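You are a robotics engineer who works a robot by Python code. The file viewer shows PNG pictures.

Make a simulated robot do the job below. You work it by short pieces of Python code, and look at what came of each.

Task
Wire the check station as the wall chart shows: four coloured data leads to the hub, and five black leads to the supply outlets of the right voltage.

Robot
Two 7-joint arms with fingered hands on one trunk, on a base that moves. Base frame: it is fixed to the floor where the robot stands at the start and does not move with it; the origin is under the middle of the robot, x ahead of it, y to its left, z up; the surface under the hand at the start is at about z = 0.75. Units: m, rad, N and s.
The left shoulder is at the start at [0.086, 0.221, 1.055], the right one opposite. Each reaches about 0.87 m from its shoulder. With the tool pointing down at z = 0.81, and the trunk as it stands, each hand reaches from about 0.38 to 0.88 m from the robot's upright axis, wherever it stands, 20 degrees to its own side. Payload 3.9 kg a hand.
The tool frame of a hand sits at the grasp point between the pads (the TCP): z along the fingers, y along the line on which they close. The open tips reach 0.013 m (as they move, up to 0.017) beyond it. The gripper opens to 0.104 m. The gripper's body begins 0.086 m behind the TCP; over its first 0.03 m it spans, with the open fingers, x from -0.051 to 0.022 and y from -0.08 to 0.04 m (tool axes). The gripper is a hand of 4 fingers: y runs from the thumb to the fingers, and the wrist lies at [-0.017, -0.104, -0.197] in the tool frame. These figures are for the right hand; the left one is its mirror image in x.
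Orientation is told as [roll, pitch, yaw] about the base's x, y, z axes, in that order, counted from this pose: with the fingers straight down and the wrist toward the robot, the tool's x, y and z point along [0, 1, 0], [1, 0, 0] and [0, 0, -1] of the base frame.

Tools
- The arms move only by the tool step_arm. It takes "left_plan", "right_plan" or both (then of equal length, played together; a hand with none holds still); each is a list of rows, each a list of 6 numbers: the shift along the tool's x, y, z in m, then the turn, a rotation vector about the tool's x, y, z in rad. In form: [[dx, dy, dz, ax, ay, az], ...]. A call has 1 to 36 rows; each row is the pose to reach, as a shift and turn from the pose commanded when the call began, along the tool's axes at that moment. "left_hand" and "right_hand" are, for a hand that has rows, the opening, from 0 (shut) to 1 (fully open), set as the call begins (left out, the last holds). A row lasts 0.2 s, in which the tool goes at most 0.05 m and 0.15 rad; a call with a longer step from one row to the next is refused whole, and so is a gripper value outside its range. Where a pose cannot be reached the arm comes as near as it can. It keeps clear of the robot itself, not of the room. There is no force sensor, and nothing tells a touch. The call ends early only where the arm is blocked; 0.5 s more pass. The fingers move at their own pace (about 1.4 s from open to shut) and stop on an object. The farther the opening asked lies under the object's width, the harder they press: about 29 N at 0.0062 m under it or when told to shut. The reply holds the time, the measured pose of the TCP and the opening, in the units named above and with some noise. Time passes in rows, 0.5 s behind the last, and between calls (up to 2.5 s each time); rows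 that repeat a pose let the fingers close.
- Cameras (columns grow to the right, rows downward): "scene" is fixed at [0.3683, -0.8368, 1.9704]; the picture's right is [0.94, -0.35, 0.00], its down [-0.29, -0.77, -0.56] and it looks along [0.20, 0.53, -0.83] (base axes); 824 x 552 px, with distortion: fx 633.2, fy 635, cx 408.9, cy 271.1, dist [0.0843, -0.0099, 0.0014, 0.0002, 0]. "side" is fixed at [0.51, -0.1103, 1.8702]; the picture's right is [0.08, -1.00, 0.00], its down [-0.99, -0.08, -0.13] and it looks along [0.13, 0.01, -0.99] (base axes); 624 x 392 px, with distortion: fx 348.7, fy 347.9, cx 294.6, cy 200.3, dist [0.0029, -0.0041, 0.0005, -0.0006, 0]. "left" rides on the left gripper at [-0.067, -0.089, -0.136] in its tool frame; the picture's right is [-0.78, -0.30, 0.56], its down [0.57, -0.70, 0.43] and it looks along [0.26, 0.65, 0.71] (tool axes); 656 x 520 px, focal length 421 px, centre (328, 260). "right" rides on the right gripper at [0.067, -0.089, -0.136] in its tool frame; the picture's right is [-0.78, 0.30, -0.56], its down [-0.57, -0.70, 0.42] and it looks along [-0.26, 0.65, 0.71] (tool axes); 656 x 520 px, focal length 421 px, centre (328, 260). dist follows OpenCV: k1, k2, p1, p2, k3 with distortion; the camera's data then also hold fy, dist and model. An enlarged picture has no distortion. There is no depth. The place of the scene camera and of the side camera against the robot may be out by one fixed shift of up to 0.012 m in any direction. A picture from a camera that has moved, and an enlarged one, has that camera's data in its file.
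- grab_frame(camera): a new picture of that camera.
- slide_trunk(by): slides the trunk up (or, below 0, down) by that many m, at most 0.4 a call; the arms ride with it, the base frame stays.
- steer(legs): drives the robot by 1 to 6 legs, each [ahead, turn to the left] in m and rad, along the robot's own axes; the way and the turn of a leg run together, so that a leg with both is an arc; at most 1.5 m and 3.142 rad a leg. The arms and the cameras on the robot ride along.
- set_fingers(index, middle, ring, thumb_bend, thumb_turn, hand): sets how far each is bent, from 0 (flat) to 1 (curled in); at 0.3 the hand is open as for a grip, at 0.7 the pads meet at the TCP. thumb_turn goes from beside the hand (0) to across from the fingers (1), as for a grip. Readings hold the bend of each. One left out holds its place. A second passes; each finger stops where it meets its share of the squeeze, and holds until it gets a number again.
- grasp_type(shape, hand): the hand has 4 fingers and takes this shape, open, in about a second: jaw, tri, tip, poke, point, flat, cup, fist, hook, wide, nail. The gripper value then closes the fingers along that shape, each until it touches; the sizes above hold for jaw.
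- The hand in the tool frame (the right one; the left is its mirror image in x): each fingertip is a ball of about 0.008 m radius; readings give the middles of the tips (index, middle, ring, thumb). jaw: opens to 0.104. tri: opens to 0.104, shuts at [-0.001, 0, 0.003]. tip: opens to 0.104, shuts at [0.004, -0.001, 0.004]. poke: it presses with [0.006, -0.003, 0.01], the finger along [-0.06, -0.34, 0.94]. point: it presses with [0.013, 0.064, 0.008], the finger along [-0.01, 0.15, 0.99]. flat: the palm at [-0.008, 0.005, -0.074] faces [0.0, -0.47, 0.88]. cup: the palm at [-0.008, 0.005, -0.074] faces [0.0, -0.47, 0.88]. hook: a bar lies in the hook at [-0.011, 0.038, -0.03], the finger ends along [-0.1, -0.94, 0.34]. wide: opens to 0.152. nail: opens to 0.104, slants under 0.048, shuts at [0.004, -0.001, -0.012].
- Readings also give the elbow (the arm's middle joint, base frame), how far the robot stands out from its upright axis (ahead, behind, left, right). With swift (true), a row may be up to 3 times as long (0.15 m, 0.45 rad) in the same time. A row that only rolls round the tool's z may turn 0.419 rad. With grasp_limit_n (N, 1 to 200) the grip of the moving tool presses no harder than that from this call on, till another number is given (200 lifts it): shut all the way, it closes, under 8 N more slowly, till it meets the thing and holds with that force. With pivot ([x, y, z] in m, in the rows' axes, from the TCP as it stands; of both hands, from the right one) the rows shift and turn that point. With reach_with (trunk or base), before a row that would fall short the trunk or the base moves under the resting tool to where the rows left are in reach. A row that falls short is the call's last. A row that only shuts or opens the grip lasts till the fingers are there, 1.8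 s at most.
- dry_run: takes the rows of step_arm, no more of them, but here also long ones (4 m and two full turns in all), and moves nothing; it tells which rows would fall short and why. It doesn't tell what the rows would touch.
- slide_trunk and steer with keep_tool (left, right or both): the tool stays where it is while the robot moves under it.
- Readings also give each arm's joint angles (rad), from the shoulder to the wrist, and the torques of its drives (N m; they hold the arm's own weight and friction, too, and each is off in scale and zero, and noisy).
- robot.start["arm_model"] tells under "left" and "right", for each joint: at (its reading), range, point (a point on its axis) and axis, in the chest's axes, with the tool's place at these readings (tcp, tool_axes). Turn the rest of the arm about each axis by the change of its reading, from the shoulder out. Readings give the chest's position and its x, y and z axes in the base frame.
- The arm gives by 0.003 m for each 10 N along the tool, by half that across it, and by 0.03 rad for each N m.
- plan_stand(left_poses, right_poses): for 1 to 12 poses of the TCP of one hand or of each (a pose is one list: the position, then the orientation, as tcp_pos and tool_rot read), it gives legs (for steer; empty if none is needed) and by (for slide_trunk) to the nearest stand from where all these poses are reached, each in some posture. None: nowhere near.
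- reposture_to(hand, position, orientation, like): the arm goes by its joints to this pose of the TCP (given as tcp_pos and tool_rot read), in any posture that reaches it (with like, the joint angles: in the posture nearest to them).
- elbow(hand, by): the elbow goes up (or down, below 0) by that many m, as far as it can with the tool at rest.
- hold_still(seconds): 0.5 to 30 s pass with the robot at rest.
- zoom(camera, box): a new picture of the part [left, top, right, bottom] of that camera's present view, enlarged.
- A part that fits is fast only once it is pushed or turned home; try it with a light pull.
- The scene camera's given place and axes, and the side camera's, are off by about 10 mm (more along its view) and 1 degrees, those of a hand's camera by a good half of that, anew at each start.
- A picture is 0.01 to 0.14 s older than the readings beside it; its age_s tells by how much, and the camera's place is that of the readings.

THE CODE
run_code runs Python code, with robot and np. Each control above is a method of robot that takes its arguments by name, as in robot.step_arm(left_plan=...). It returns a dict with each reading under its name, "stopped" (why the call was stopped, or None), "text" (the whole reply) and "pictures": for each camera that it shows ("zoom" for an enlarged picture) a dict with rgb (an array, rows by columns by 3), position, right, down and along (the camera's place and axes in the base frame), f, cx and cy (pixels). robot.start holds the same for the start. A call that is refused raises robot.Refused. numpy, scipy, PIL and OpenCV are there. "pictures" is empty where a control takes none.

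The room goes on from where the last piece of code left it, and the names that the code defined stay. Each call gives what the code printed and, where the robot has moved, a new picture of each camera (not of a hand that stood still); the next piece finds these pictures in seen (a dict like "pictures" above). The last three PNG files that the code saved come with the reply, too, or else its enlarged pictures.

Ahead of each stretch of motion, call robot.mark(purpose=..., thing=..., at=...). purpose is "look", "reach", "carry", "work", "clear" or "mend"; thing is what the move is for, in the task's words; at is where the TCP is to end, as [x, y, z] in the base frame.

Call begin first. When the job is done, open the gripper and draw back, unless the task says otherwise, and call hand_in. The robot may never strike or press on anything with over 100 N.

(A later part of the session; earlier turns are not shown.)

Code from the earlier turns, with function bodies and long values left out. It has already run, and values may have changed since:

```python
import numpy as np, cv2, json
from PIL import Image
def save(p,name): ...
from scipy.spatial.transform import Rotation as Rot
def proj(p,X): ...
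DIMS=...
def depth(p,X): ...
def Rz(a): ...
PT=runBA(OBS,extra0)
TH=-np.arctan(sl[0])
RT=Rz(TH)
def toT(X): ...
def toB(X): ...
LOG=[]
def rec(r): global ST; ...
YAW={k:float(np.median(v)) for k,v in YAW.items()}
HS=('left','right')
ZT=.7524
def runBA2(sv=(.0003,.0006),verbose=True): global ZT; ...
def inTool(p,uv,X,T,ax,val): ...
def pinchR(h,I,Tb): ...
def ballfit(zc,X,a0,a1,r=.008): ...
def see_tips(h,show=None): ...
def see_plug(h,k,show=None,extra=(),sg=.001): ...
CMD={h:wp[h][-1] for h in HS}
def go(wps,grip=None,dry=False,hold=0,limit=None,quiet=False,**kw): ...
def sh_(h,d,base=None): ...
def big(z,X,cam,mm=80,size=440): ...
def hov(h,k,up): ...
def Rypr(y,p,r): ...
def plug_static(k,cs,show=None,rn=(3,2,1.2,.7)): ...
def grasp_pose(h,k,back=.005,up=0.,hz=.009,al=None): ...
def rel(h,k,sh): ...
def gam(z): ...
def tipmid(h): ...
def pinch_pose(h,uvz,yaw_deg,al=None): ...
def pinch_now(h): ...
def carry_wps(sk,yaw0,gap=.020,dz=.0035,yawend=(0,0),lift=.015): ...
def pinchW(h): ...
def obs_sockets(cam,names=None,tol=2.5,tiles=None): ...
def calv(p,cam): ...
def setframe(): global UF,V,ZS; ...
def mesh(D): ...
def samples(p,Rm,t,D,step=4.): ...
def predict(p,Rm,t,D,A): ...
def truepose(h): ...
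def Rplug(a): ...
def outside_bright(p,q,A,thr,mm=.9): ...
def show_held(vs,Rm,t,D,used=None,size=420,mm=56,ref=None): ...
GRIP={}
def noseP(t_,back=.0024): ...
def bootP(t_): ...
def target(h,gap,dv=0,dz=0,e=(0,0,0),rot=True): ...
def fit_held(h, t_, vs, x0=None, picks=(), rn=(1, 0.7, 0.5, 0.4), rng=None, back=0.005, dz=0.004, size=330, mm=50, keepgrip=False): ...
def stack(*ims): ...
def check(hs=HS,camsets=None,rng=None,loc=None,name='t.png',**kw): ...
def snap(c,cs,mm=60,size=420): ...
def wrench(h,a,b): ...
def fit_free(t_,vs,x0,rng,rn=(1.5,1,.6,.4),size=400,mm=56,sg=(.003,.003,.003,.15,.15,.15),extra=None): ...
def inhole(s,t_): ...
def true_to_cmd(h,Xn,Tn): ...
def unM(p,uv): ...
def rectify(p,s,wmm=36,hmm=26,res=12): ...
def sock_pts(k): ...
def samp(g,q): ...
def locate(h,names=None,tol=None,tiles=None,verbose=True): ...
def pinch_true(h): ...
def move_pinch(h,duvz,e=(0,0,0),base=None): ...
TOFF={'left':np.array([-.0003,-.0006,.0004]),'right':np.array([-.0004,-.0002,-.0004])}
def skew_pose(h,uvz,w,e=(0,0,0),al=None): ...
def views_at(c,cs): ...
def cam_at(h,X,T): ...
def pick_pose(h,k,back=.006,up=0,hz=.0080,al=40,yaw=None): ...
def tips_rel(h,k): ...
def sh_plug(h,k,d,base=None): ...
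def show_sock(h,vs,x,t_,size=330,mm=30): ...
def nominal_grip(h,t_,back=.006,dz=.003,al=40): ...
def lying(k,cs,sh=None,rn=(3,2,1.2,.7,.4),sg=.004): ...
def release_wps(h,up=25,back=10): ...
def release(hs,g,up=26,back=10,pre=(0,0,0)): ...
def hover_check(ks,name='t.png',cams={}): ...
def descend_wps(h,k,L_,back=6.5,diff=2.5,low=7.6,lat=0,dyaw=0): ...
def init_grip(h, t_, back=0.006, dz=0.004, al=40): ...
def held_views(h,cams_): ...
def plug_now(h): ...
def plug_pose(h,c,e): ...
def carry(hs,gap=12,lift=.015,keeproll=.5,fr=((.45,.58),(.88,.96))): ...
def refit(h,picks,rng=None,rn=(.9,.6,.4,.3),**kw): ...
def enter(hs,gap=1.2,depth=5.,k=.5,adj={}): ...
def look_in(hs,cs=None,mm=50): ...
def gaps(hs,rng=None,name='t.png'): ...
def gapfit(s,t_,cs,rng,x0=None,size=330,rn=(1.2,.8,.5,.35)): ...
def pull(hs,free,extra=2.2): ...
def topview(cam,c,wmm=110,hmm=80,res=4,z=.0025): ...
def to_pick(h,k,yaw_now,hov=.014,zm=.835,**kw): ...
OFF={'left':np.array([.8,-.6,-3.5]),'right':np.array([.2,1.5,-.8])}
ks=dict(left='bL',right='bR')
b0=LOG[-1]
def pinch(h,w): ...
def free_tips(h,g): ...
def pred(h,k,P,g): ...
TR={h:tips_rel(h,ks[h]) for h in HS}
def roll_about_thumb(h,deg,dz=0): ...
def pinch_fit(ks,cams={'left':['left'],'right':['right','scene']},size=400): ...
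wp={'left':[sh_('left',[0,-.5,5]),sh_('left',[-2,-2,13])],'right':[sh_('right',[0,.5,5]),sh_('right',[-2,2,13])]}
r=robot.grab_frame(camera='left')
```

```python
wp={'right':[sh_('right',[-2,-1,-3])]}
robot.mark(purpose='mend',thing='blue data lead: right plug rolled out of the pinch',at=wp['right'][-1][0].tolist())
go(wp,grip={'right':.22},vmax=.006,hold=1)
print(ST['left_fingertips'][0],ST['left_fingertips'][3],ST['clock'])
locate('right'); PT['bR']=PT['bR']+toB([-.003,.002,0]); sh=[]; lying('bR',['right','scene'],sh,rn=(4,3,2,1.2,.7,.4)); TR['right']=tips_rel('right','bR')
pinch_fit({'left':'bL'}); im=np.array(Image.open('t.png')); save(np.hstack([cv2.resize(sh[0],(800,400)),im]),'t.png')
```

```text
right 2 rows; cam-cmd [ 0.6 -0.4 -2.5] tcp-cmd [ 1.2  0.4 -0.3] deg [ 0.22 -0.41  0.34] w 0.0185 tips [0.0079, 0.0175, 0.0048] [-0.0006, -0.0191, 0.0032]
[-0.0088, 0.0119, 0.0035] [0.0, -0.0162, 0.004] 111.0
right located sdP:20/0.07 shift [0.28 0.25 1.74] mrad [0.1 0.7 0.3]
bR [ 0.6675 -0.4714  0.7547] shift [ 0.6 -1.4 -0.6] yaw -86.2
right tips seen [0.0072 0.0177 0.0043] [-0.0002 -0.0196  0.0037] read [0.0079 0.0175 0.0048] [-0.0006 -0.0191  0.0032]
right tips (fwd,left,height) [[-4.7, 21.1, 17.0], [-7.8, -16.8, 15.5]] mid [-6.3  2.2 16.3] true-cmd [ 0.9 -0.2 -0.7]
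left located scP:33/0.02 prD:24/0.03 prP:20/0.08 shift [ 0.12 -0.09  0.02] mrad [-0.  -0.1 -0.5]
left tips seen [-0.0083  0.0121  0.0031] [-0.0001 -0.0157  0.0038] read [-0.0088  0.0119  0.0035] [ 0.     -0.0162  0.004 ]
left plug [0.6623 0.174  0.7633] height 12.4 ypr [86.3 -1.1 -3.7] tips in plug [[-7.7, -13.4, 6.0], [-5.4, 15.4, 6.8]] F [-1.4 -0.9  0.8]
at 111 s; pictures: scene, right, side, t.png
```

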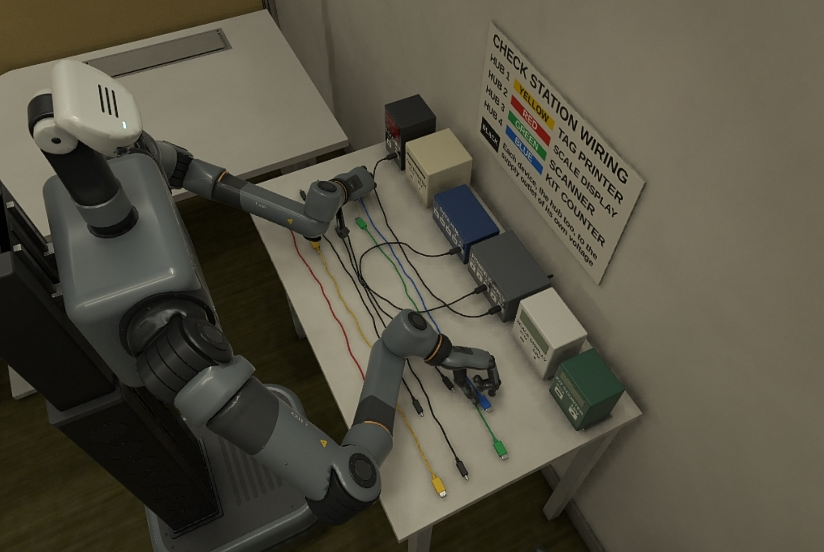

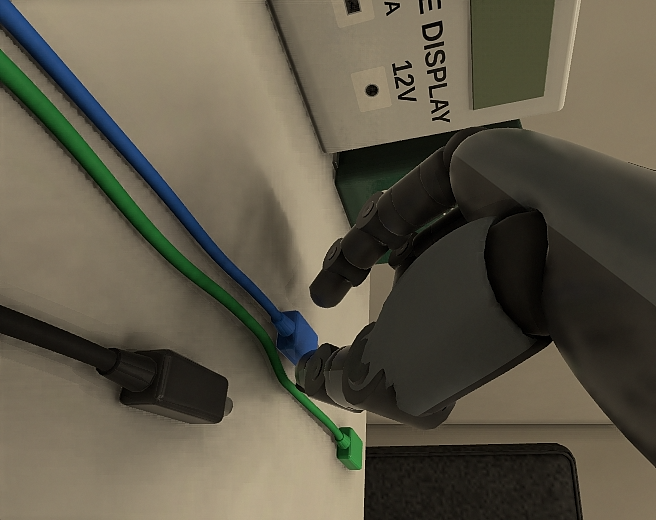

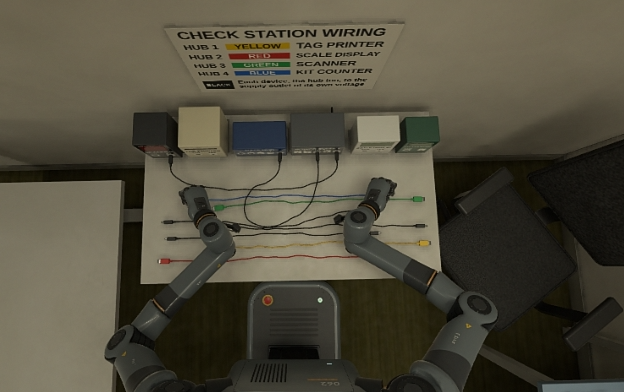

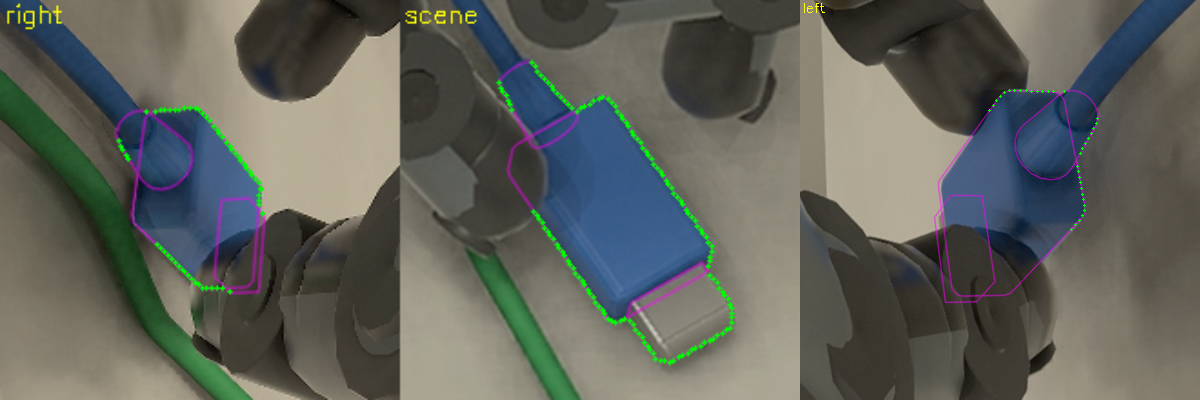

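```python
h='right';k='bR'
X,T=truepose(h); up=T.T@[0,0,1]; print('up in tool',up)
I_c=np.array([7.2,13.0,4.2]); T_c=np.array([-.4,-13.8,3.5]); print('closed diff',(I_c-T_c)@up)
need=np.degrees(((I_c-T_c)@up+1.8)/27.); print('roll',need)
P=roll_about_thumb(h,need,0)
tb=TR[h][1]
w1=sh_plug(h,k,[1,-.3,12.8-tb[2]],P); w2=sh_plug(h,k,[1.5,6,12.5-tb[2]],P); w3=sh_plug(h,k,[1.5,7,6.3-tb[2]],P)
go({h:[w1,w2,w3]},vmax=.006)
locate(h); PT[k]=PT[k]+Rz(YAW[k])@[0,.005,0]; sh=[]; lying(k,['right','scene'],sh,rn=(4,3,2,1.2,.7,.4)); TR[h]=tips_rel(h,k); print(wrench(h,b0,LOG[-1])[0])
print(ST['left_fingertips'][0],ST['left_fingertips'][3],ST['clock'])
save(np.hstack([cv2.resize(sh[0],(800,400))]),'t.png')
```

```text
up in tool [-0.6121  0.1748 -0.7712]
closed diff -0.5073194756562205
roll 2.743153270505809
right 3 rows; cam-cmd [ 0.  -0.3  1.4] tcp-cmd [ 0.1 -0.8  2.4] deg [-0.06 -0.51 -0.08] w 0.0232 tips [0.0081, 0.0189, 0.0044] [-0.0005, -0.0201, 0.0021]
right located sdP:20/0.10 shift [ 0.02 -0.22  0.55] mrad [0.  0.1 0. ]
bR [ 0.6734 -0.4723  0.7546] shift [ 0.9 -1.2 -0.7] yaw -87.3
right tips seen [0.0071 0.0185 0.0043] [-0.0003 -0.0211  0.0027] read [0.0081 0.0189 0.0044] [-0.0005 -0.0201  0.0021]
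right tips (fwd,left,height) [[-4.3, 22.2, 8.9], [-7.9, -18.1, 9.5]] mid [-6.1  2.   9.2] true-cmd [ 0.1 -0.5  1.9]
[ 1.8142 -0.0306 -3.5446]
[-0.008, 0.0129, 0.0052] [0.0015, -0.0148, 0.0031] 112.0
at 112 s; pictures: scene, right, side, t.png
```

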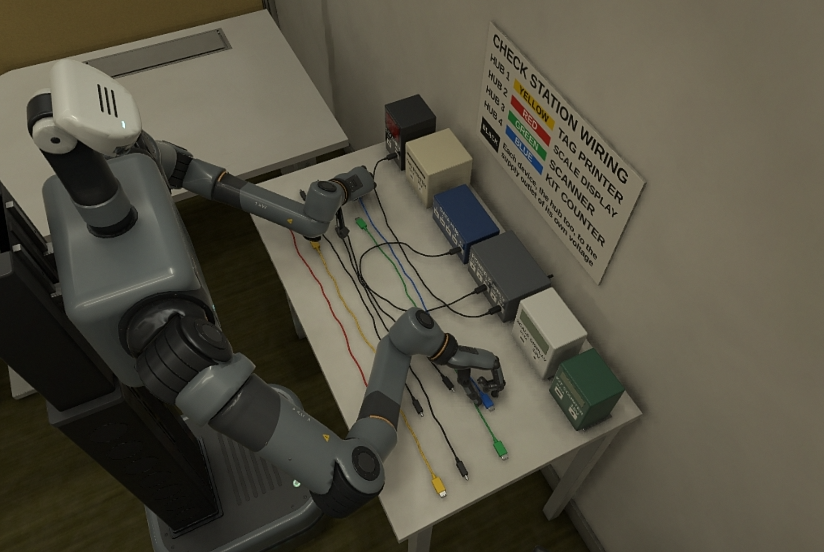

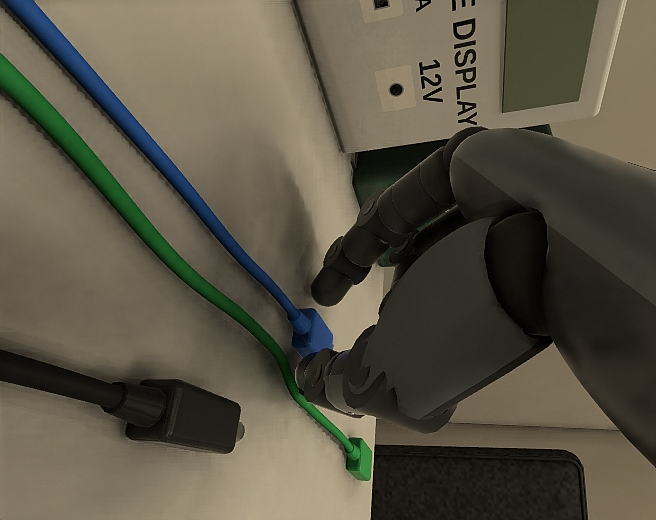

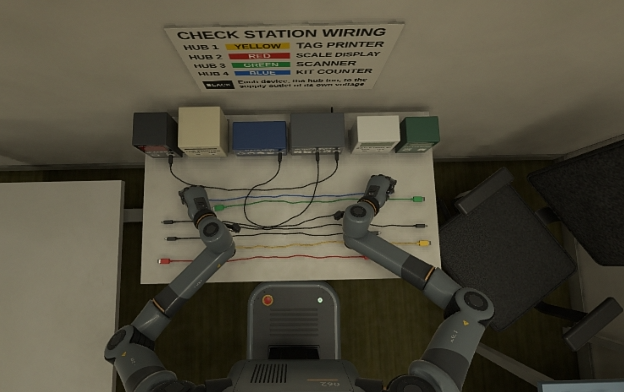

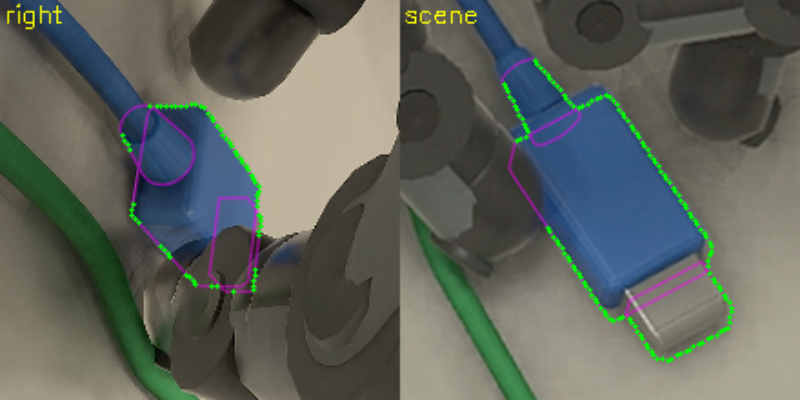

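```python
go({h:[roll_about_thumb(h,3.2,-1.8)]},grip={h:0},limit=8,vmax=.006,hold=2)
print(ST['left_fingertips'][0],ST['left_fingertips'][3],ST['clock'])
PT[k]=PT[k]+Rz(YAW[k])@[-.001,.002,0]
pinch_fit(ks)
```

```text
right 2 rows; cam-cmd [3.5 0.8 4.9] tcp-cmd [ 2.3 -0.2  5.3] deg [-0.53 -1.49  0.1 ] w 0.0154 tips [0.0077, 0.0144, 0.004] [-0.0002, -0.0116, 0.0014]
[-0.008, 0.0129, 0.0052] [0.0015, -0.0148, 0.0031] 113.2
left located scP:34/0.03 prD:24/0.03 prP:20/0.07 shift [ 0.16 -0.13 -0.03] mrad [-0.1 -0.1 -0.4]
left tips seen [-0.0077  0.0134  0.0047] [ 0.0008 -0.0153  0.0037] read [-0.008   0.0129  0.0052] [ 0.0015 -0.0148  0.0031]
left plug [0.6625 0.1747 0.764 ] height 13.1 ypr [85.  -2.  -0.9] tips in plug [[-6.1, -14.3, 5.8], [-5.4, 15.6, 6.5]] F [-0.5 -0.3  0.2]
right located sdP:20/0.07 shift [-0.32 -0.23  0.35] mrad [ 0.3  0.1 -0. ]
right tips seen [0.0069 0.0143 0.0037] [-0.0013 -0.0106  0.0002] read [0.0077 0.0144 0.004 ] [-0.0002 -0.0116  0.0014]
right plug [ 0.6801 -0.4682  0.7542] height 3.2 ypr [-78.1  15.5  11.5] tips in plug [[-1.8, 15.3, 2.0], [-8.4, -8.7, 11.0]] F [ -1.9   2.3 -11.2]
at 113 s; pictures: scene, right, side, t.png
```

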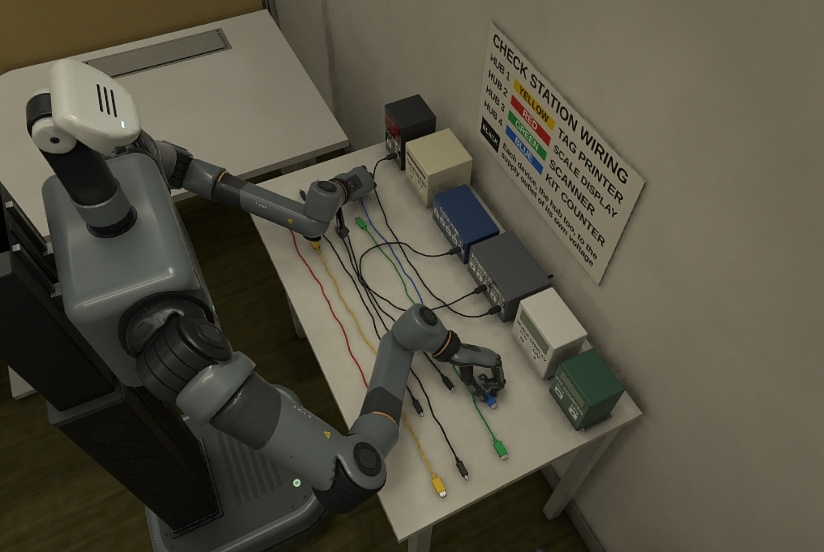

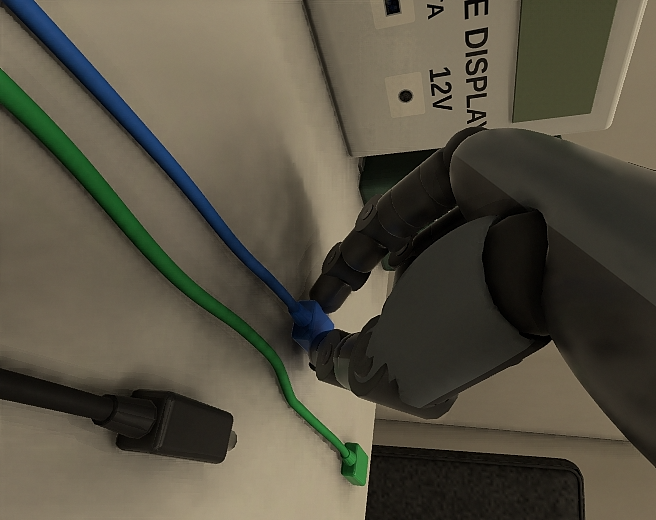

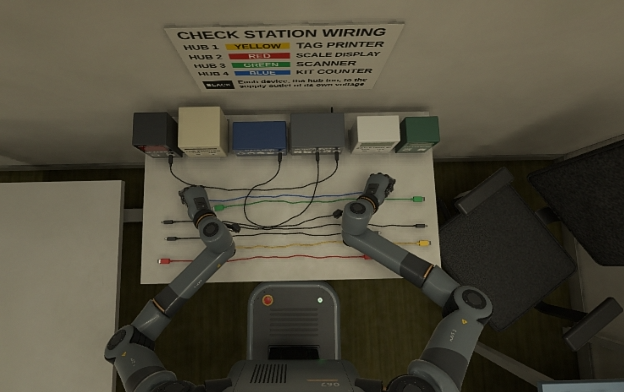

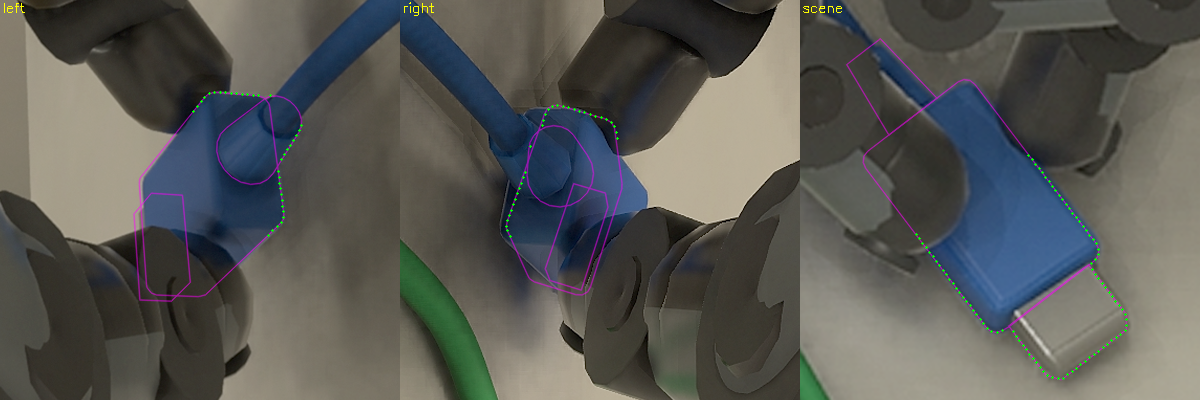

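```python
h='right'
X,T=truepose(h); tp=np.array(see_tips(h))@T.T+X; print('heights',(tp[:,2]-ZT)*1000, toT(tp[0]),toT(tp[1]))
c=toB([.680,-.470,ZT+.0045]); vs=views_at(c,['right','scene'])
ims=[]
for r0 in (0,.25):
    x0=np.hstack([c,np.radians(-84),0,r0])
    x,im=fit_free('U',vs,x0,{h:(-30,-8,0),'scene':(-2,30,0)},rn=(2,1.5,1,.6,.4),size=450,mm=50,sg=(.002,.002,.001,.1,.02,.2)); ims.append(im)
    print(np.round(toT(x[:3]),4),round((x[2]-ZT)*1000,1),np.round(np.degrees(x[3:]),1),np.round((tp-x[:3])@Rplug(x[3:])*1000,1).tolist())
save(stack(*ims),'t.png')
```

```text
right tips seen [0.0069 0.0144 0.0037] [-0.0013 -0.0106  0.0002] read [0.0077 0.0144 0.004 ] [-0.0002 -0.0116  0.0014]
heights [ 8.5938 14.1716] [ 0.6943 -0.4649  0.7596] [ 0.6683 -0.4649  0.7652]
[ 0.6802 -0.4705  0.7547] 3.8 [-84.1  -0.6   1.8] [[-4.1, 14.7, 4.4], [-6.7, -10.9, 10.8]]
[ 0.6802 -0.4706  0.755 ] 4.0 [-84.7  -1.5   2.9] [[-4.3, 14.8, 3.9], [-6.5, -10.7, 10.9]]
at 113 s; pictures: t.png
```

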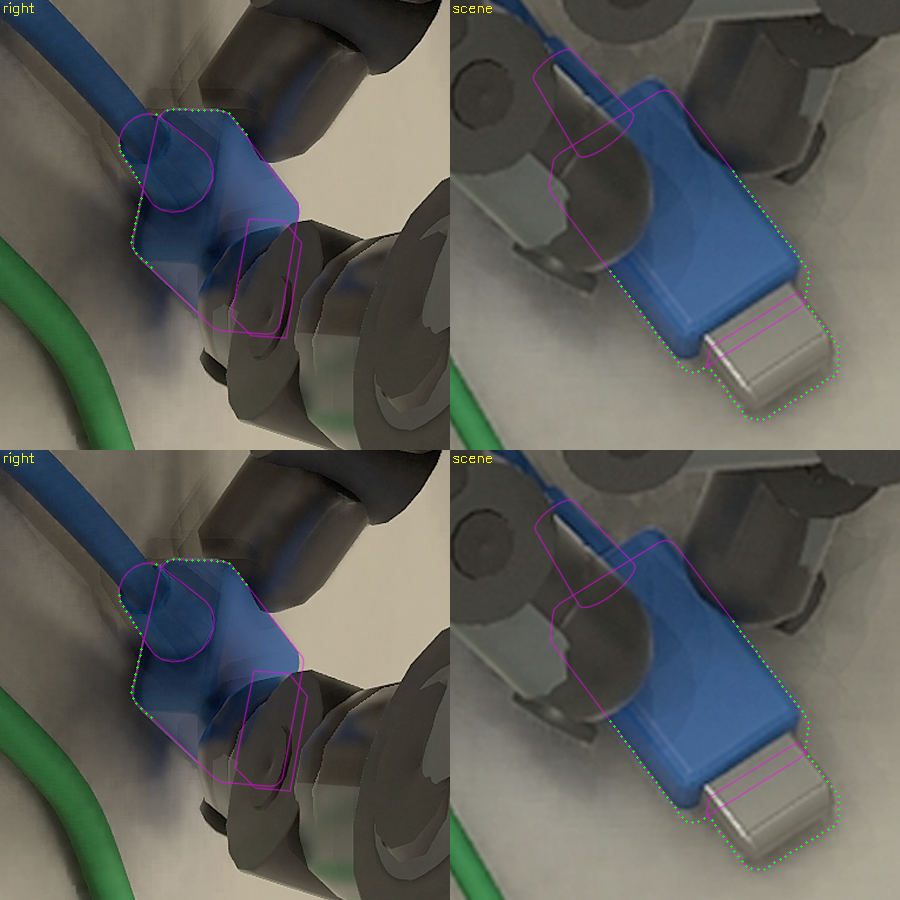

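```python
PT['bR']=toB([.6802,-.4695,ZT+.00435]); YAW['bR']=TH+np.radians(-84.5)
P=pick_pose('right','bR',back=.005,hz=.0075,up=.035)
wp={'right':[sh_('right',[0,0,8]),P]}
robot.mark(purpose='mend',thing='blue data lead: take the right plug with the nail pinch',at=P[0].tolist())
go(wp,grip={'right':.22},vmax=.012)
r=rec(robot.grasp_type(shape='nail',hand='right')); print(r['right_fingertips'],r['right_width'],r['right_bend'])
go({'right':[CMD['right']]},grip={'right':.28},hold=3)
print(ST['right_fingertips'],ST['right_bend'],ST['left_fingertips'][0],ST['left_fingertips'][3],ST['clock'])
X,T=truepose('right'); m=X+T@tipmid('right')
save(snap(m,['right','scene'],mm=100,size=600),'t.png')
```

```text
right 5 rows; cam-cmd [-0.4  0.6 -0.3] tcp-cmd [0.  0.  0.2] deg [ 0.19 -0.32  0.18] w 0.0225 tips [0.0077, 0.0182, 0.004] [-0.0002, -0.0202, 0.0028]
[[0.0119, 0.0579, 0.003], [-0.0106, -0.0028, -0.0455], [-0.0307, -0.0073, -0.0538], [0.0002, -0.0603, 0.0004]] 0.1042 [0.31, 0.93, 0.95, 0.3, 0.98]
right 2 rows; cam-cmd [-0.4  0.7 -0.5] tcp-cmd [-0.1  0.1 -0.1] deg [ 0.18 -0.27  0.16] w 0.0297 tips [0.0092, 0.0206, -0.0121] [0.0003, -0.0226, -0.0133]
[[0.0092, 0.0206, -0.0121], [-0.0106, -0.0028, -0.0455], [-0.0307, -0.0073, -0.0538], [0.0003, -0.0226, -0.0133]] [0.71, 0.93, 0.95, 0.5, 1.0] [-0.008, 0.0129, 0.0052] [0.0015, -0.0148, 0.0031] 118.5
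at 119 s; pictures: scene, right, side, t.png
```

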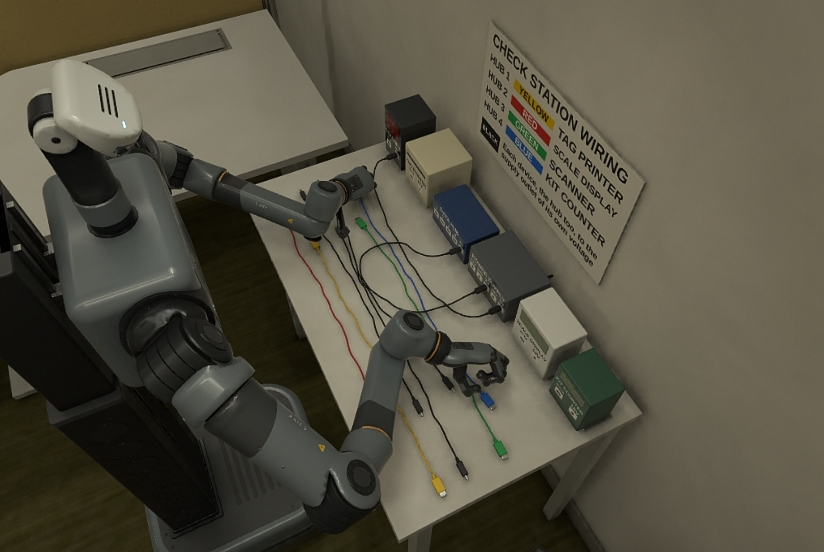

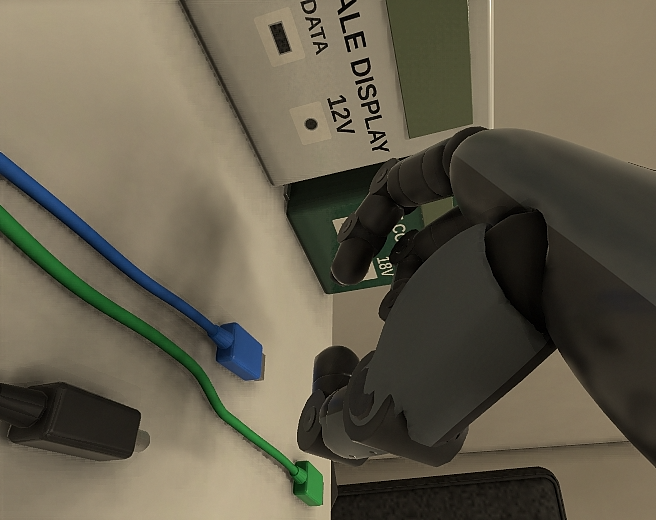

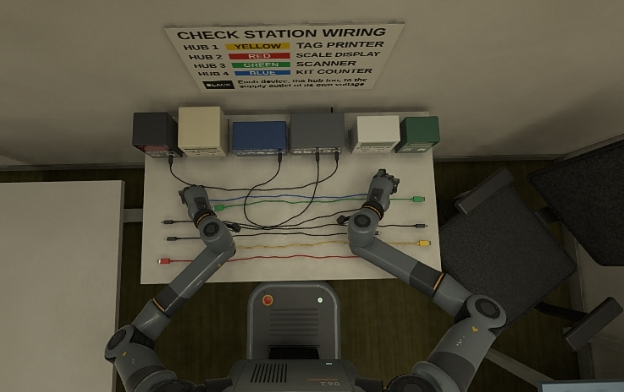

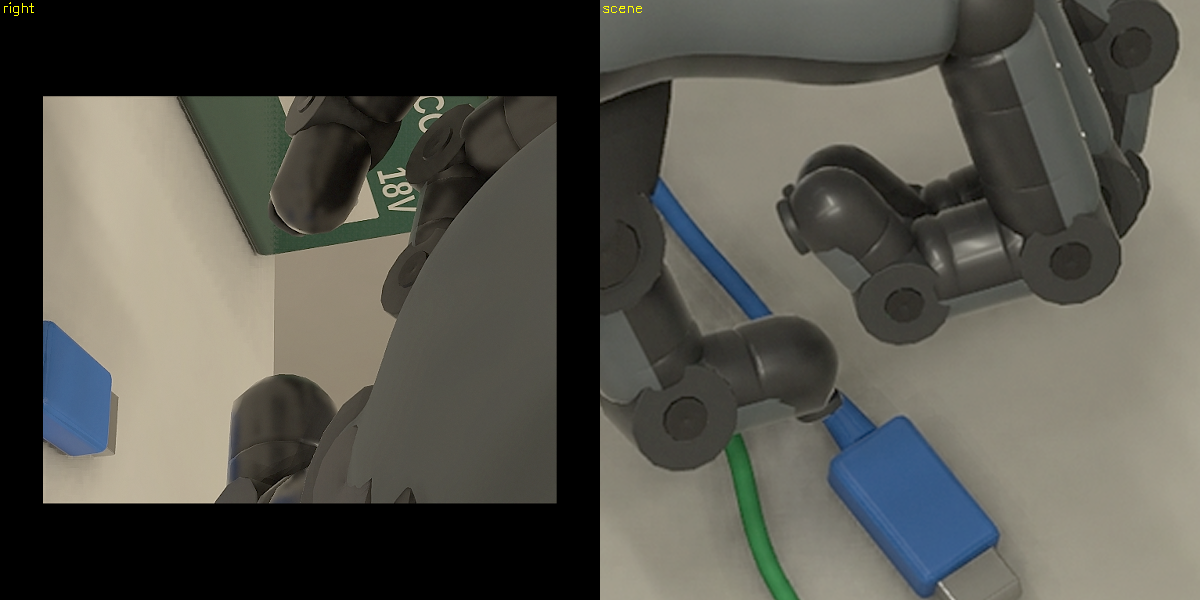

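```python
h='right';k='bR'
locate(h); sh=[]; lying(k,['right','scene'],sh,rn=(3,2,1.2,.7,.4))
def usb_pose(h,k,thumb,diff=.8,g=.2,back=5.,lat=0,al=40):
    # free thumb centre 'thumb' mm above the table, index 'diff' higher, in the open state
    X,T=pick_pose(h,k,al=al); Rk=Rz(YAW[k]); f=free_tips(h,g); L_=(f@T.T)@Rk*1000
    roll=(diff-(L_[0,2]-L_[1,2]))/(L_[0,1]-L_[1,1]); T=Rk@Rypr(0,0,roll)@Rk.T@T
    m=PT[k]+Rk@[-back/1000,lat/1000,0]; m[2]=ZT+(thumb+diff/2)/1000
    return m-T@f.mean(0)-toB(OFF[h]/1000),T
OFF['right']=np.array([.3,.3,-.4])
P=usb_pose(h,k,20); print(pred(h,k,P,.2))
r=rec(robot.grasp_type(shape='tip',hand='right'))
go({h:[sh_(h,[0,0,-3]),P]},grip={h:.2},vmax=.006,hold=1)
TR.update(hover_check({h:k})); im=np.array(Image.open('t.png'))
pinch_fit({'left':'bL'},size=260); save(np.hstack([im,np.array(Image.open('t.png')),cv2.resize(sh[0],(520,260))]),'t.png')
```

```text
right located sdD:24/0.03 sdP:20/0.07 kcD:18/0.13 kcP:24/0.04 shift [ 0.51 -0.66  0.02] mrad [ 0.2 -0.1 -0. ]
bR [ 0.678  -0.4695  0.7562] shift [-2.2 -0.   0.9] yaw -89.7
[[-4.2, 19.1, 20.8], [-5.8, -19.1, 20.0]]
right 5 rows; cam-cmd [ 0.4 -0.   0.6] tcp-cmd [ 0.8  0.  -1.3] deg [-0.24 -0.21  0.14] w 0.0234 tips [0.0079, 0.0166, 0.0044] [-0.0004, -0.0233, 0.0029]
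right located sdD:13/0.03 sdP:20/0.07 shift [-0.09 -0.35 -1.28] mrad [-0.5 -0.3 -0.1]
bR seen shift [-3.  -1.4 -0.3] along ray -1.5 yaw -90.9 was -89.7
right tips seen [0.0076 0.0174 0.0036] [-0.0002 -0.0236  0.0032] read [0.0079 0.0166 0.0044] [-0.0004 -0.0233  0.0029]
right tips (fwd,left,height) [[-3.9, 18.6, 20.6], [-6.1, -23.1, 18.4]] mid [-5.  -2.3 19.5] true-cmd [ 0.2 -0.4 -0.8]
left located scP:32/0.05 prD:24/0.00 prP:20/0.09 shift [-0.09  0.9  -0.05] mrad [-0.8 -0.1 -0.2]
left tips seen [-0.0077  0.0134  0.0047] [ 0.0009 -0.0151  0.0035] read [-0.008   0.0129  0.0052] [ 0.0015 -0.0148  0.0031]
left plug [0.6633 0.1742 0.7638] height 12.8 ypr [84.7 -1.6 -1. ] tips in plug [[-6.0, -14.4, 5.7], [-5.4, 15.4, 6.7]] F [-0.4 -0.6  0. ]
at 121 s; pictures: scene, right, side, t.png
```

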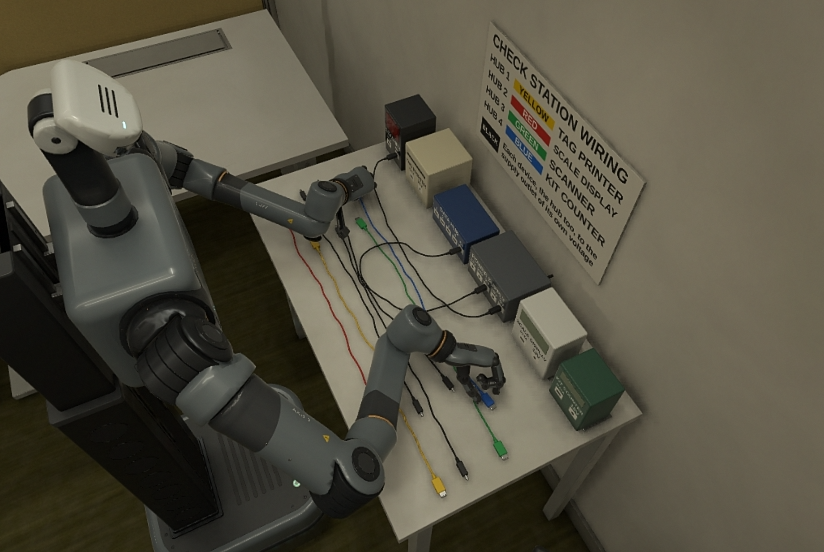

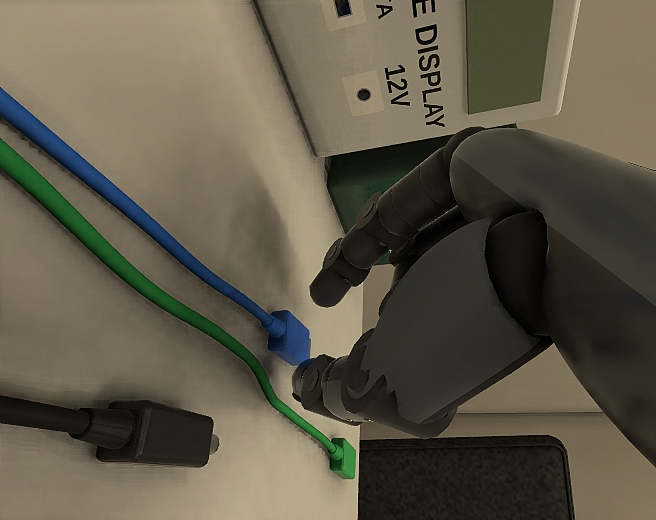

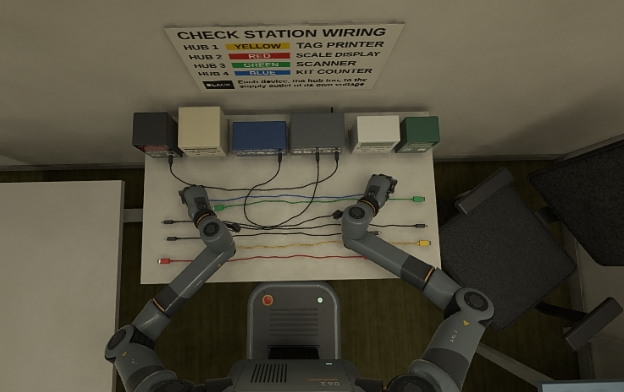

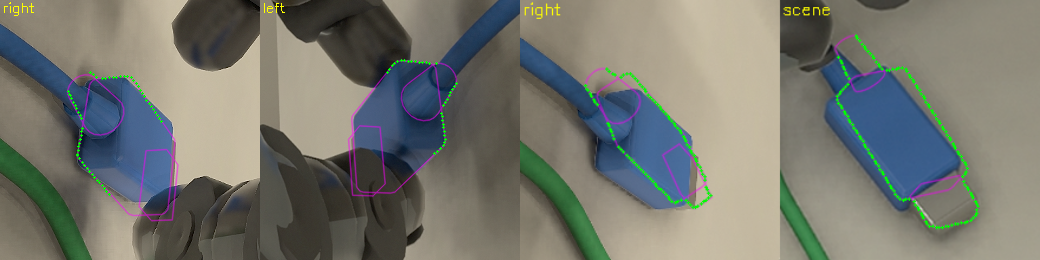

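```python
HUE={'b':(95,120),'g':(50,85),'r':(172,8),'y':(17,32)}
def cmask(rgb,c):
    hsv=cv2.cvtColor(rgb,cv2.COLOR_RGB2HSV).astype(int); lo,hi=HUE[c]; H_=hsv[...,0]
    m=((H_>=lo)&(H_<=hi)) if lo<hi else ((H_>=lo)|(H_<=hi))
    col=m&(hsv[...,1]>(150 if c=='y' else 90))&(hsv[...,2]>30); bright=(~col)&(hsv[...,2]>85)
    return col.astype(np.float32)-bright.astype(np.float32)*1.0-((~col)&(~bright))*.12
def coarse(k,vs,x0,free=(0,1,3),span=.006):
    D=DIMS['U']; box=np.array([[a*D['L']/2,b*D['W']/2,c*D['H']/2] for a in (-1,1) for b in (-1,1) for c in (-1,1)])*[.98,.97,.95]
    M=[cv2.resize(cmask(p['rgb'],k[0]),None,fx=.5,fy=.5,interpolation=cv2.INTER_AREA) for p in vs]
    def score(x):
        s=0
        for p,m in zip(vs,M):
            q=proj(p,box@Rplug(x[3:]).T+x[:3])*.5; hull=cv2.convexHull(np.round(q*16).astype(np.int32)); a=np.zeros(m.shape,np.uint8); cv2.fillConvexPoly(a,hull,255,cv2.LINE_AA,4)
            sc=(p['f']*.5/depth(p,x[:3])[0]/1000)**2; s+=(m*a).sum()/255/sc
        return s
    x=np.array(x0,float); best=score(x); st=np.array([span/2]*3+[.12]*3)
    for it in range(6):
        imp=True
        while imp:
            imp=False
            for i in free:
                for sg in (-1,1):
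                    y=x.copy(); y[i]+=sg*st[i]; s=score(y)
                    if s>best: x,best,imp=y,s,True
        st/=2
    return x
def lyingU(k,cs,sh=None,size=260):
    D=DIMS['U']; c=PT[k].copy(); c[2]=ZT+D['H']/2; vs=views_at(c,cs); x0=coarse(k,vs,np.hstack([c,YAW[k]-TH,0,0]))
    x,im=fit_free('U',vs,x0,{a:((-30,14,45) if a in('scene','side') else (-30,14,40)) for a in cs},rn=(1,.7,.4),size=size,sg=(.001,.001,.0003,.05,.003,.003))
    print(k,np.round(toT(x[:3]),4),'shift',np.round(toT(x[:3]-c)*1000,1),'yaw',round(np.degrees(x[3]),1),'coarse',np.round(toT(x0[:3]-x[:3])*1000,1),round(np.degrees(x0[3]),1)); PT[k]=x[:3].copy(); YAW[k]=TH+x[3]
    if sh is not None: sh.append(im)
sh=[]; lyingU('bR',['right','scene'],sh,400); TR['right']=tips_rel('right','bR'); save(sh[0],'t.png')
```

```text
bR [ 0.6757 -0.4695  0.7552] shift [-2.3  0.  -0.1] yaw -82.4 coarse [-0.7  1.5  0.1] -80.6
right tips seen [0.0076 0.0174 0.0036] [-0.0002 -0.0236  0.0032] read [0.0079 0.0166 0.0044] [-0.0004 -0.0233  0.0029]
right tips (fwd,left,height) [[-1.1, 21.2, 20.6], [-8.6, -19.9, 18.4]] mid [-4.9  0.7 19.5] true-cmd [ 0.2 -0.4 -0.8]
at 121 s; pictures: t.png
```

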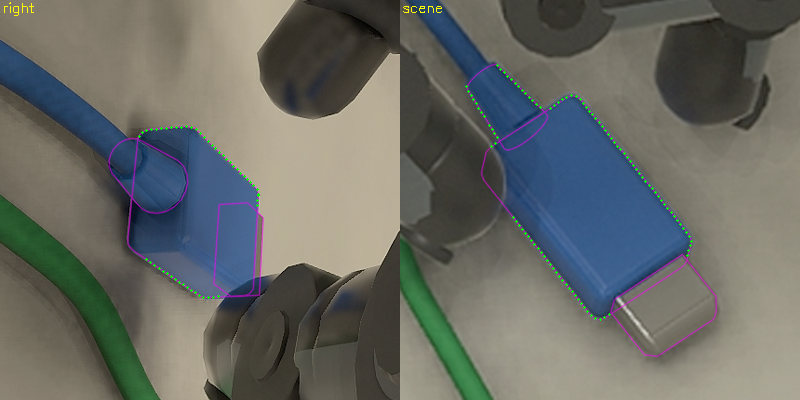

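```python
def usb_down(h,k,L_,thumb=6.2,diff=1.8,back=5.,tlat=17.4,dyaw=None):
    X,T=CMD[h]; Rk=Rz(YAW[k]); tb=np.array(ST[h+'_fingertips'][3])+TOFF[h]; m=X+T@tb; d=L_[0]-L_[1]; s=np.sign(d[1])
    if dyaw is None: dyaw=np.degrees(np.arctan((d[0]-1.6)/d[1]))
    roll=(diff-d[2])/d[1]; T2=Rk@Rypr(np.radians(dyaw),0,roll)@Rk.T@T
    mv=np.array([-back-.8-L_[1,0],-s*tlat-L_[1,1],thumb-L_[1,2]]); X2=m+Rk@mv/1000-T2@tb
    print(h,'dyaw',round(dyaw,1),'roll',round(np.degrees(roll),1),'move',np.round(mv,1))
    return [(X2+[0,0,(14.5-thumb)/1000],T2),(X2,T2)]
go({h:usb_down(h,k,TR[h],diff=1.6)},vmax=.007)
locate(h); sh=[]; lyingU(k,['right','scene'],sh,400); TR[h]=tips_rel(h,k); print(wrench(h,b0,LOG[-1])[0]); save(sh[0],'t.png')
```

```text
right dyaw 8.2 roll -0.9 move [  2.8   2.5 -12.2]
right 3 rows; cam-cmd [0.  1.1 0.7] tcp-cmd [1.3 1.7 2. ] deg [-0.13 -0.36 -0.  ] w 0.0219 tips [0.0079, 0.0166, 0.0044] [-0.0018, -0.021, 0.0025]
right located sdD:24/0.03 sdP:20/0.09 shift [ 0.78  0.79 -0.23] mrad [ 0.4 -0.6 -0.4]
bR [ 0.6797 -0.4689  0.7552] shift [ 4.1  0.6 -0.1] yaw -81.3 coarse [-0.5  1.8  0.1] -78.7
right tips seen [0.0074 0.0176 0.0034] [-0.0017 -0.0208  0.0025] read [0.0079 0.0166 0.0044] [-0.0018 -0.021   0.0025]
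right tips (fwd,left,height) [[-6.1, 21.4, 9.3], [-7.2, -18.1, 9.3]] mid [-6.7  1.6  9.3] true-cmd [0.9 2.  0.4]
[-0.0127 -0.6904 -3.8269]
at 122 s; pictures: scene, right, side, t.png
```

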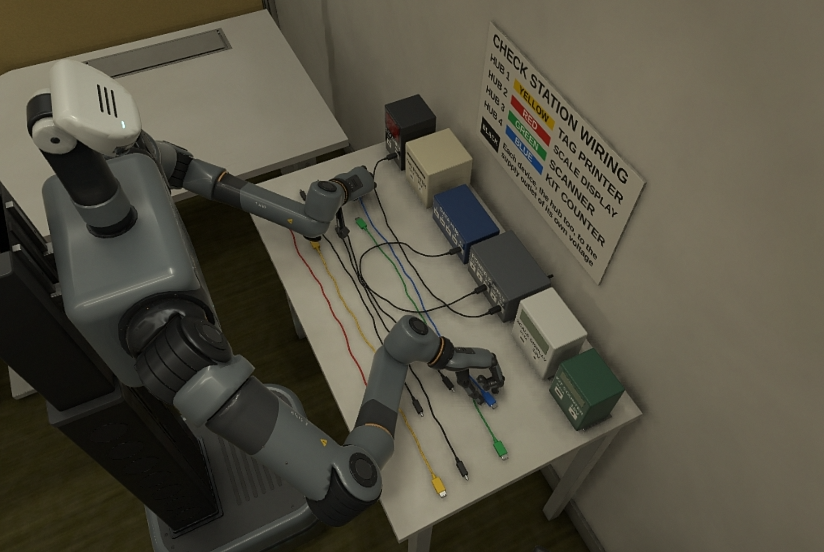

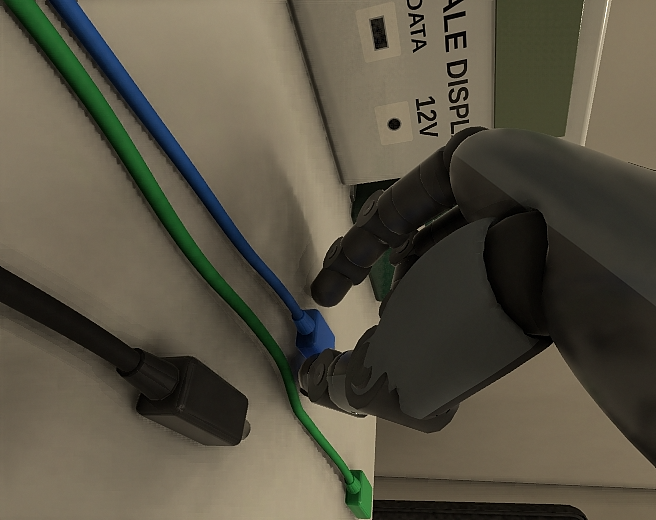

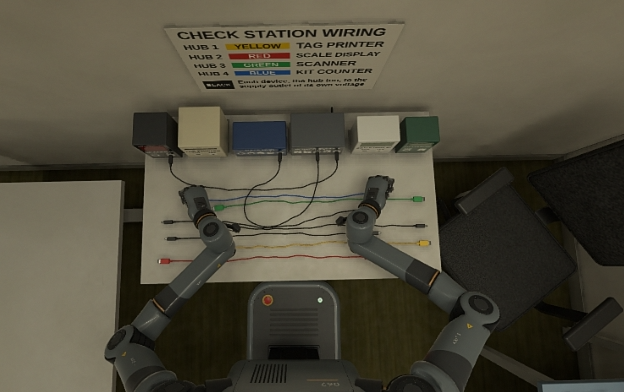

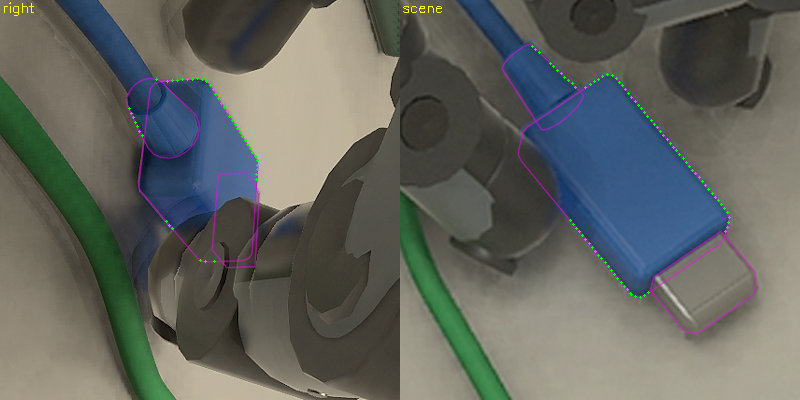

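```python
def pinch_fit(ks,cams={'left':['left'],'right':['right','scene']},size=400):
    ims=[]
    for h,k in ks.items():
        locate(h); X,T=truepose(h); tp=np.array(see_tips(h))@T.T+X; m=tp.mean(0); n=Rz(YAW[k])[:,0]
        c=m+n*.0055; c[2]=m[2]-.0050; vs=views_at(c,cams[h]); x0=np.hstack([c,YAW[k]-TH,0,0])
        if len(vs)>1: x0=coarse(k,vs,x0,free=(0,1,2,3),span=.002)
        def ex(x):
            l=(tp-x[:3])@Rplug(x[3:]); return np.array([l[:,1].sum()/.001,(l[0,0]-l[1,0])/.003])*.2
        x,im=fit_free('U',vs,x0,{h:(-30,-8,0),'scene':(-2,30,0),'side':(-2,30,45)},rn=(1.5,1,.6,.4),size=size,mm=50,sg=(.0015,.0015,.002,.1,.07,.15),extra=ex); ims.append(im)
        print(h,'plug',np.round(toT(x[:3]),4),'height',round((x[2]-ZT)*1000,1),'ypr',np.round(np.degrees(x[3:]),1),'tips in plug',np.round((tp-x[:3])@Rplug(x[3:])*1000,1).tolist(),'tip heights',np.round((tp[:,2]-ZT)*1000,1),'F',np.round(wrench(h,b0,LOG[-1])[0],1))
        GRIP[h]=(T.T@Rplug(x[3:]),T.T@(x[:3]-X),'U')
    save(np.hstack(ims),'t.png')
go({h:[CMD[h]]},grip={h:0},limit=5,hold=2)
pinch_fit({h:k})
```

```text
right 2 rows; cam-cmd [1.4 1.9 0.3] tcp-cmd [1.8 1.7 2.1] deg [-0.1  -0.74  0.1 ] w 0.0129 tips [0.0083, 0.015, 0.0045] [-0.0007, -0.0125, 0.0025]
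right located sdD:24/0.01 sdP:20/0.08 shift [ 0.18 -0.06  0.3 ] mrad [-0.  -0.4 -0.2]
right tips seen [0.0079 0.0145 0.0047] [-0.001  -0.0133  0.0028] read [0.0083 0.015  0.0045] [-0.0007 -0.0125  0.0025]
right plug [ 0.6849 -0.4655  0.7534] height 2.4 ypr [-80.6   6.3  -2.5] tips in plug [[-3.8, 13.4, 5.6], [-4.3, -15.9, 6.4]] tip heights [7.8 9.9] F [-0.9 -0.9 -4.5]
at 124 s; pictures: scene, right, side, t.png
```

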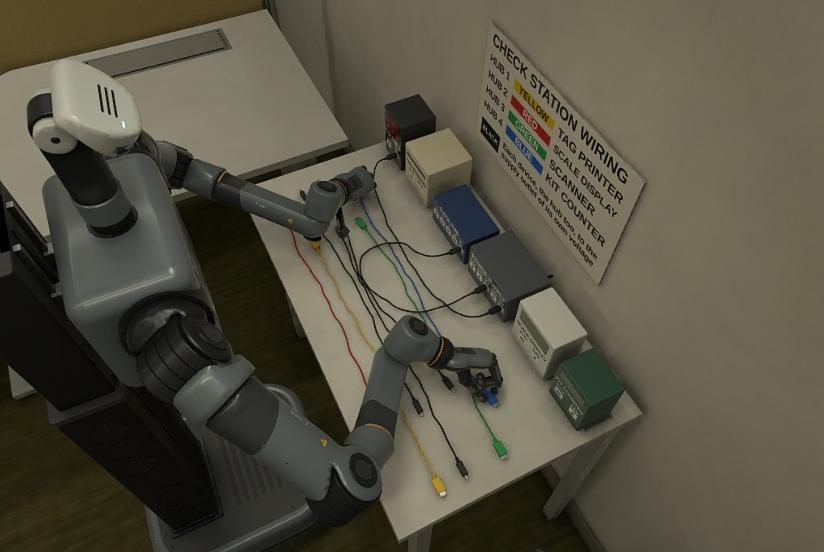

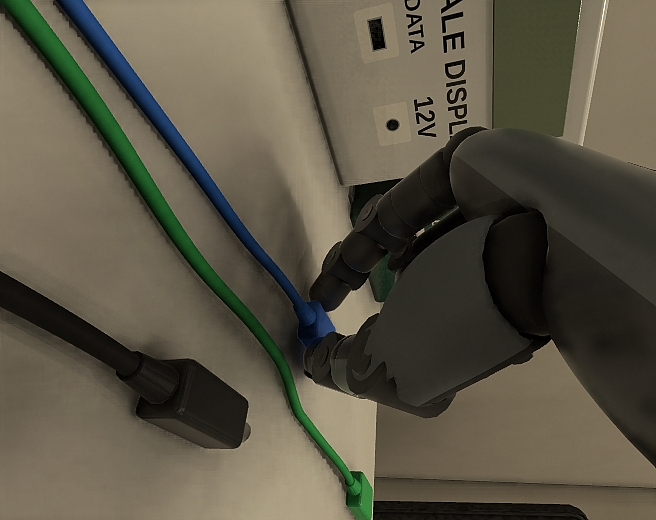

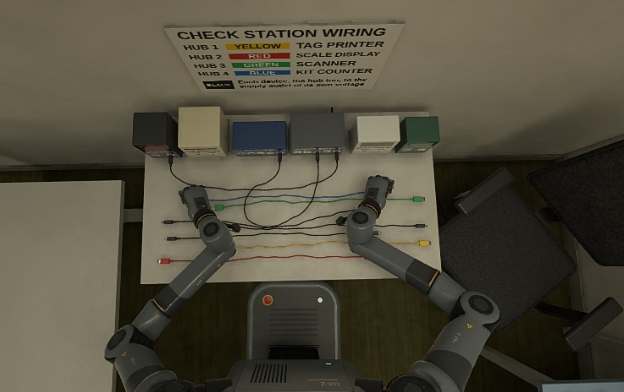

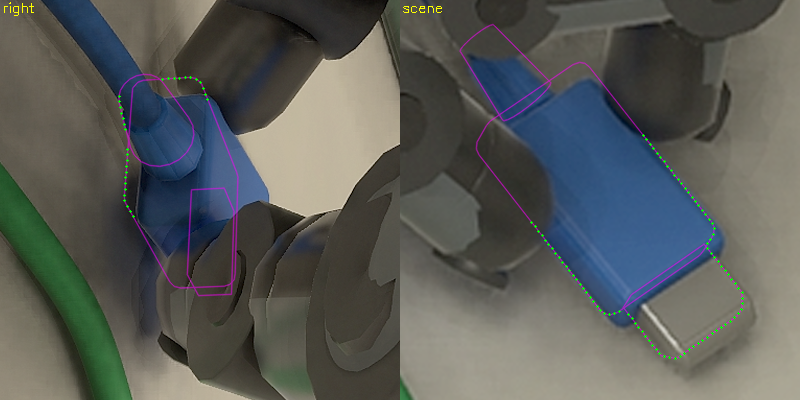

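```python
wp={'right':[sh_('right',[0,0,6]),sh_('right',[-1,1.5,13])]}
robot.mark(purpose='carry',thing='blue data lead',at=wp['right'][-1][0].tolist())
go(wp,vmax=.005)
locate('right'); X,T=truepose('right'); tp=np.array(see_tips('right'))@T.T+X; print((tp[:,2]-ZT)*1000)
save(snap(tp.mean(0)-[0,0,.004],['right','scene'],mm=50,size=450),'t.png')
```

```text
right 3 rows; cam-cmd [ 0.1  0.7 -1.5] tcp-cmd [-0.7  0.1 -2.2] deg [-0.12 -0.29 -0.17] w 0.0128 tips [0.0081, 0.0143, 0.0048] [-0.0001, -0.0137, 0.0028]
right located sdD:24/0.02 sdP:20/0.08 shift [-0.17 -0.17  0.06] mrad [0.2 0.2 0.1]
right tips seen [0.007  0.0149 0.0039] [-0.0007 -0.0143  0.0029] read [0.0081 0.0143 0.0048] [-0.0001 -0.0137  0.0028]
[19.9433 20.6374]
at 125 s; pictures: scene, right, side, t.png
```

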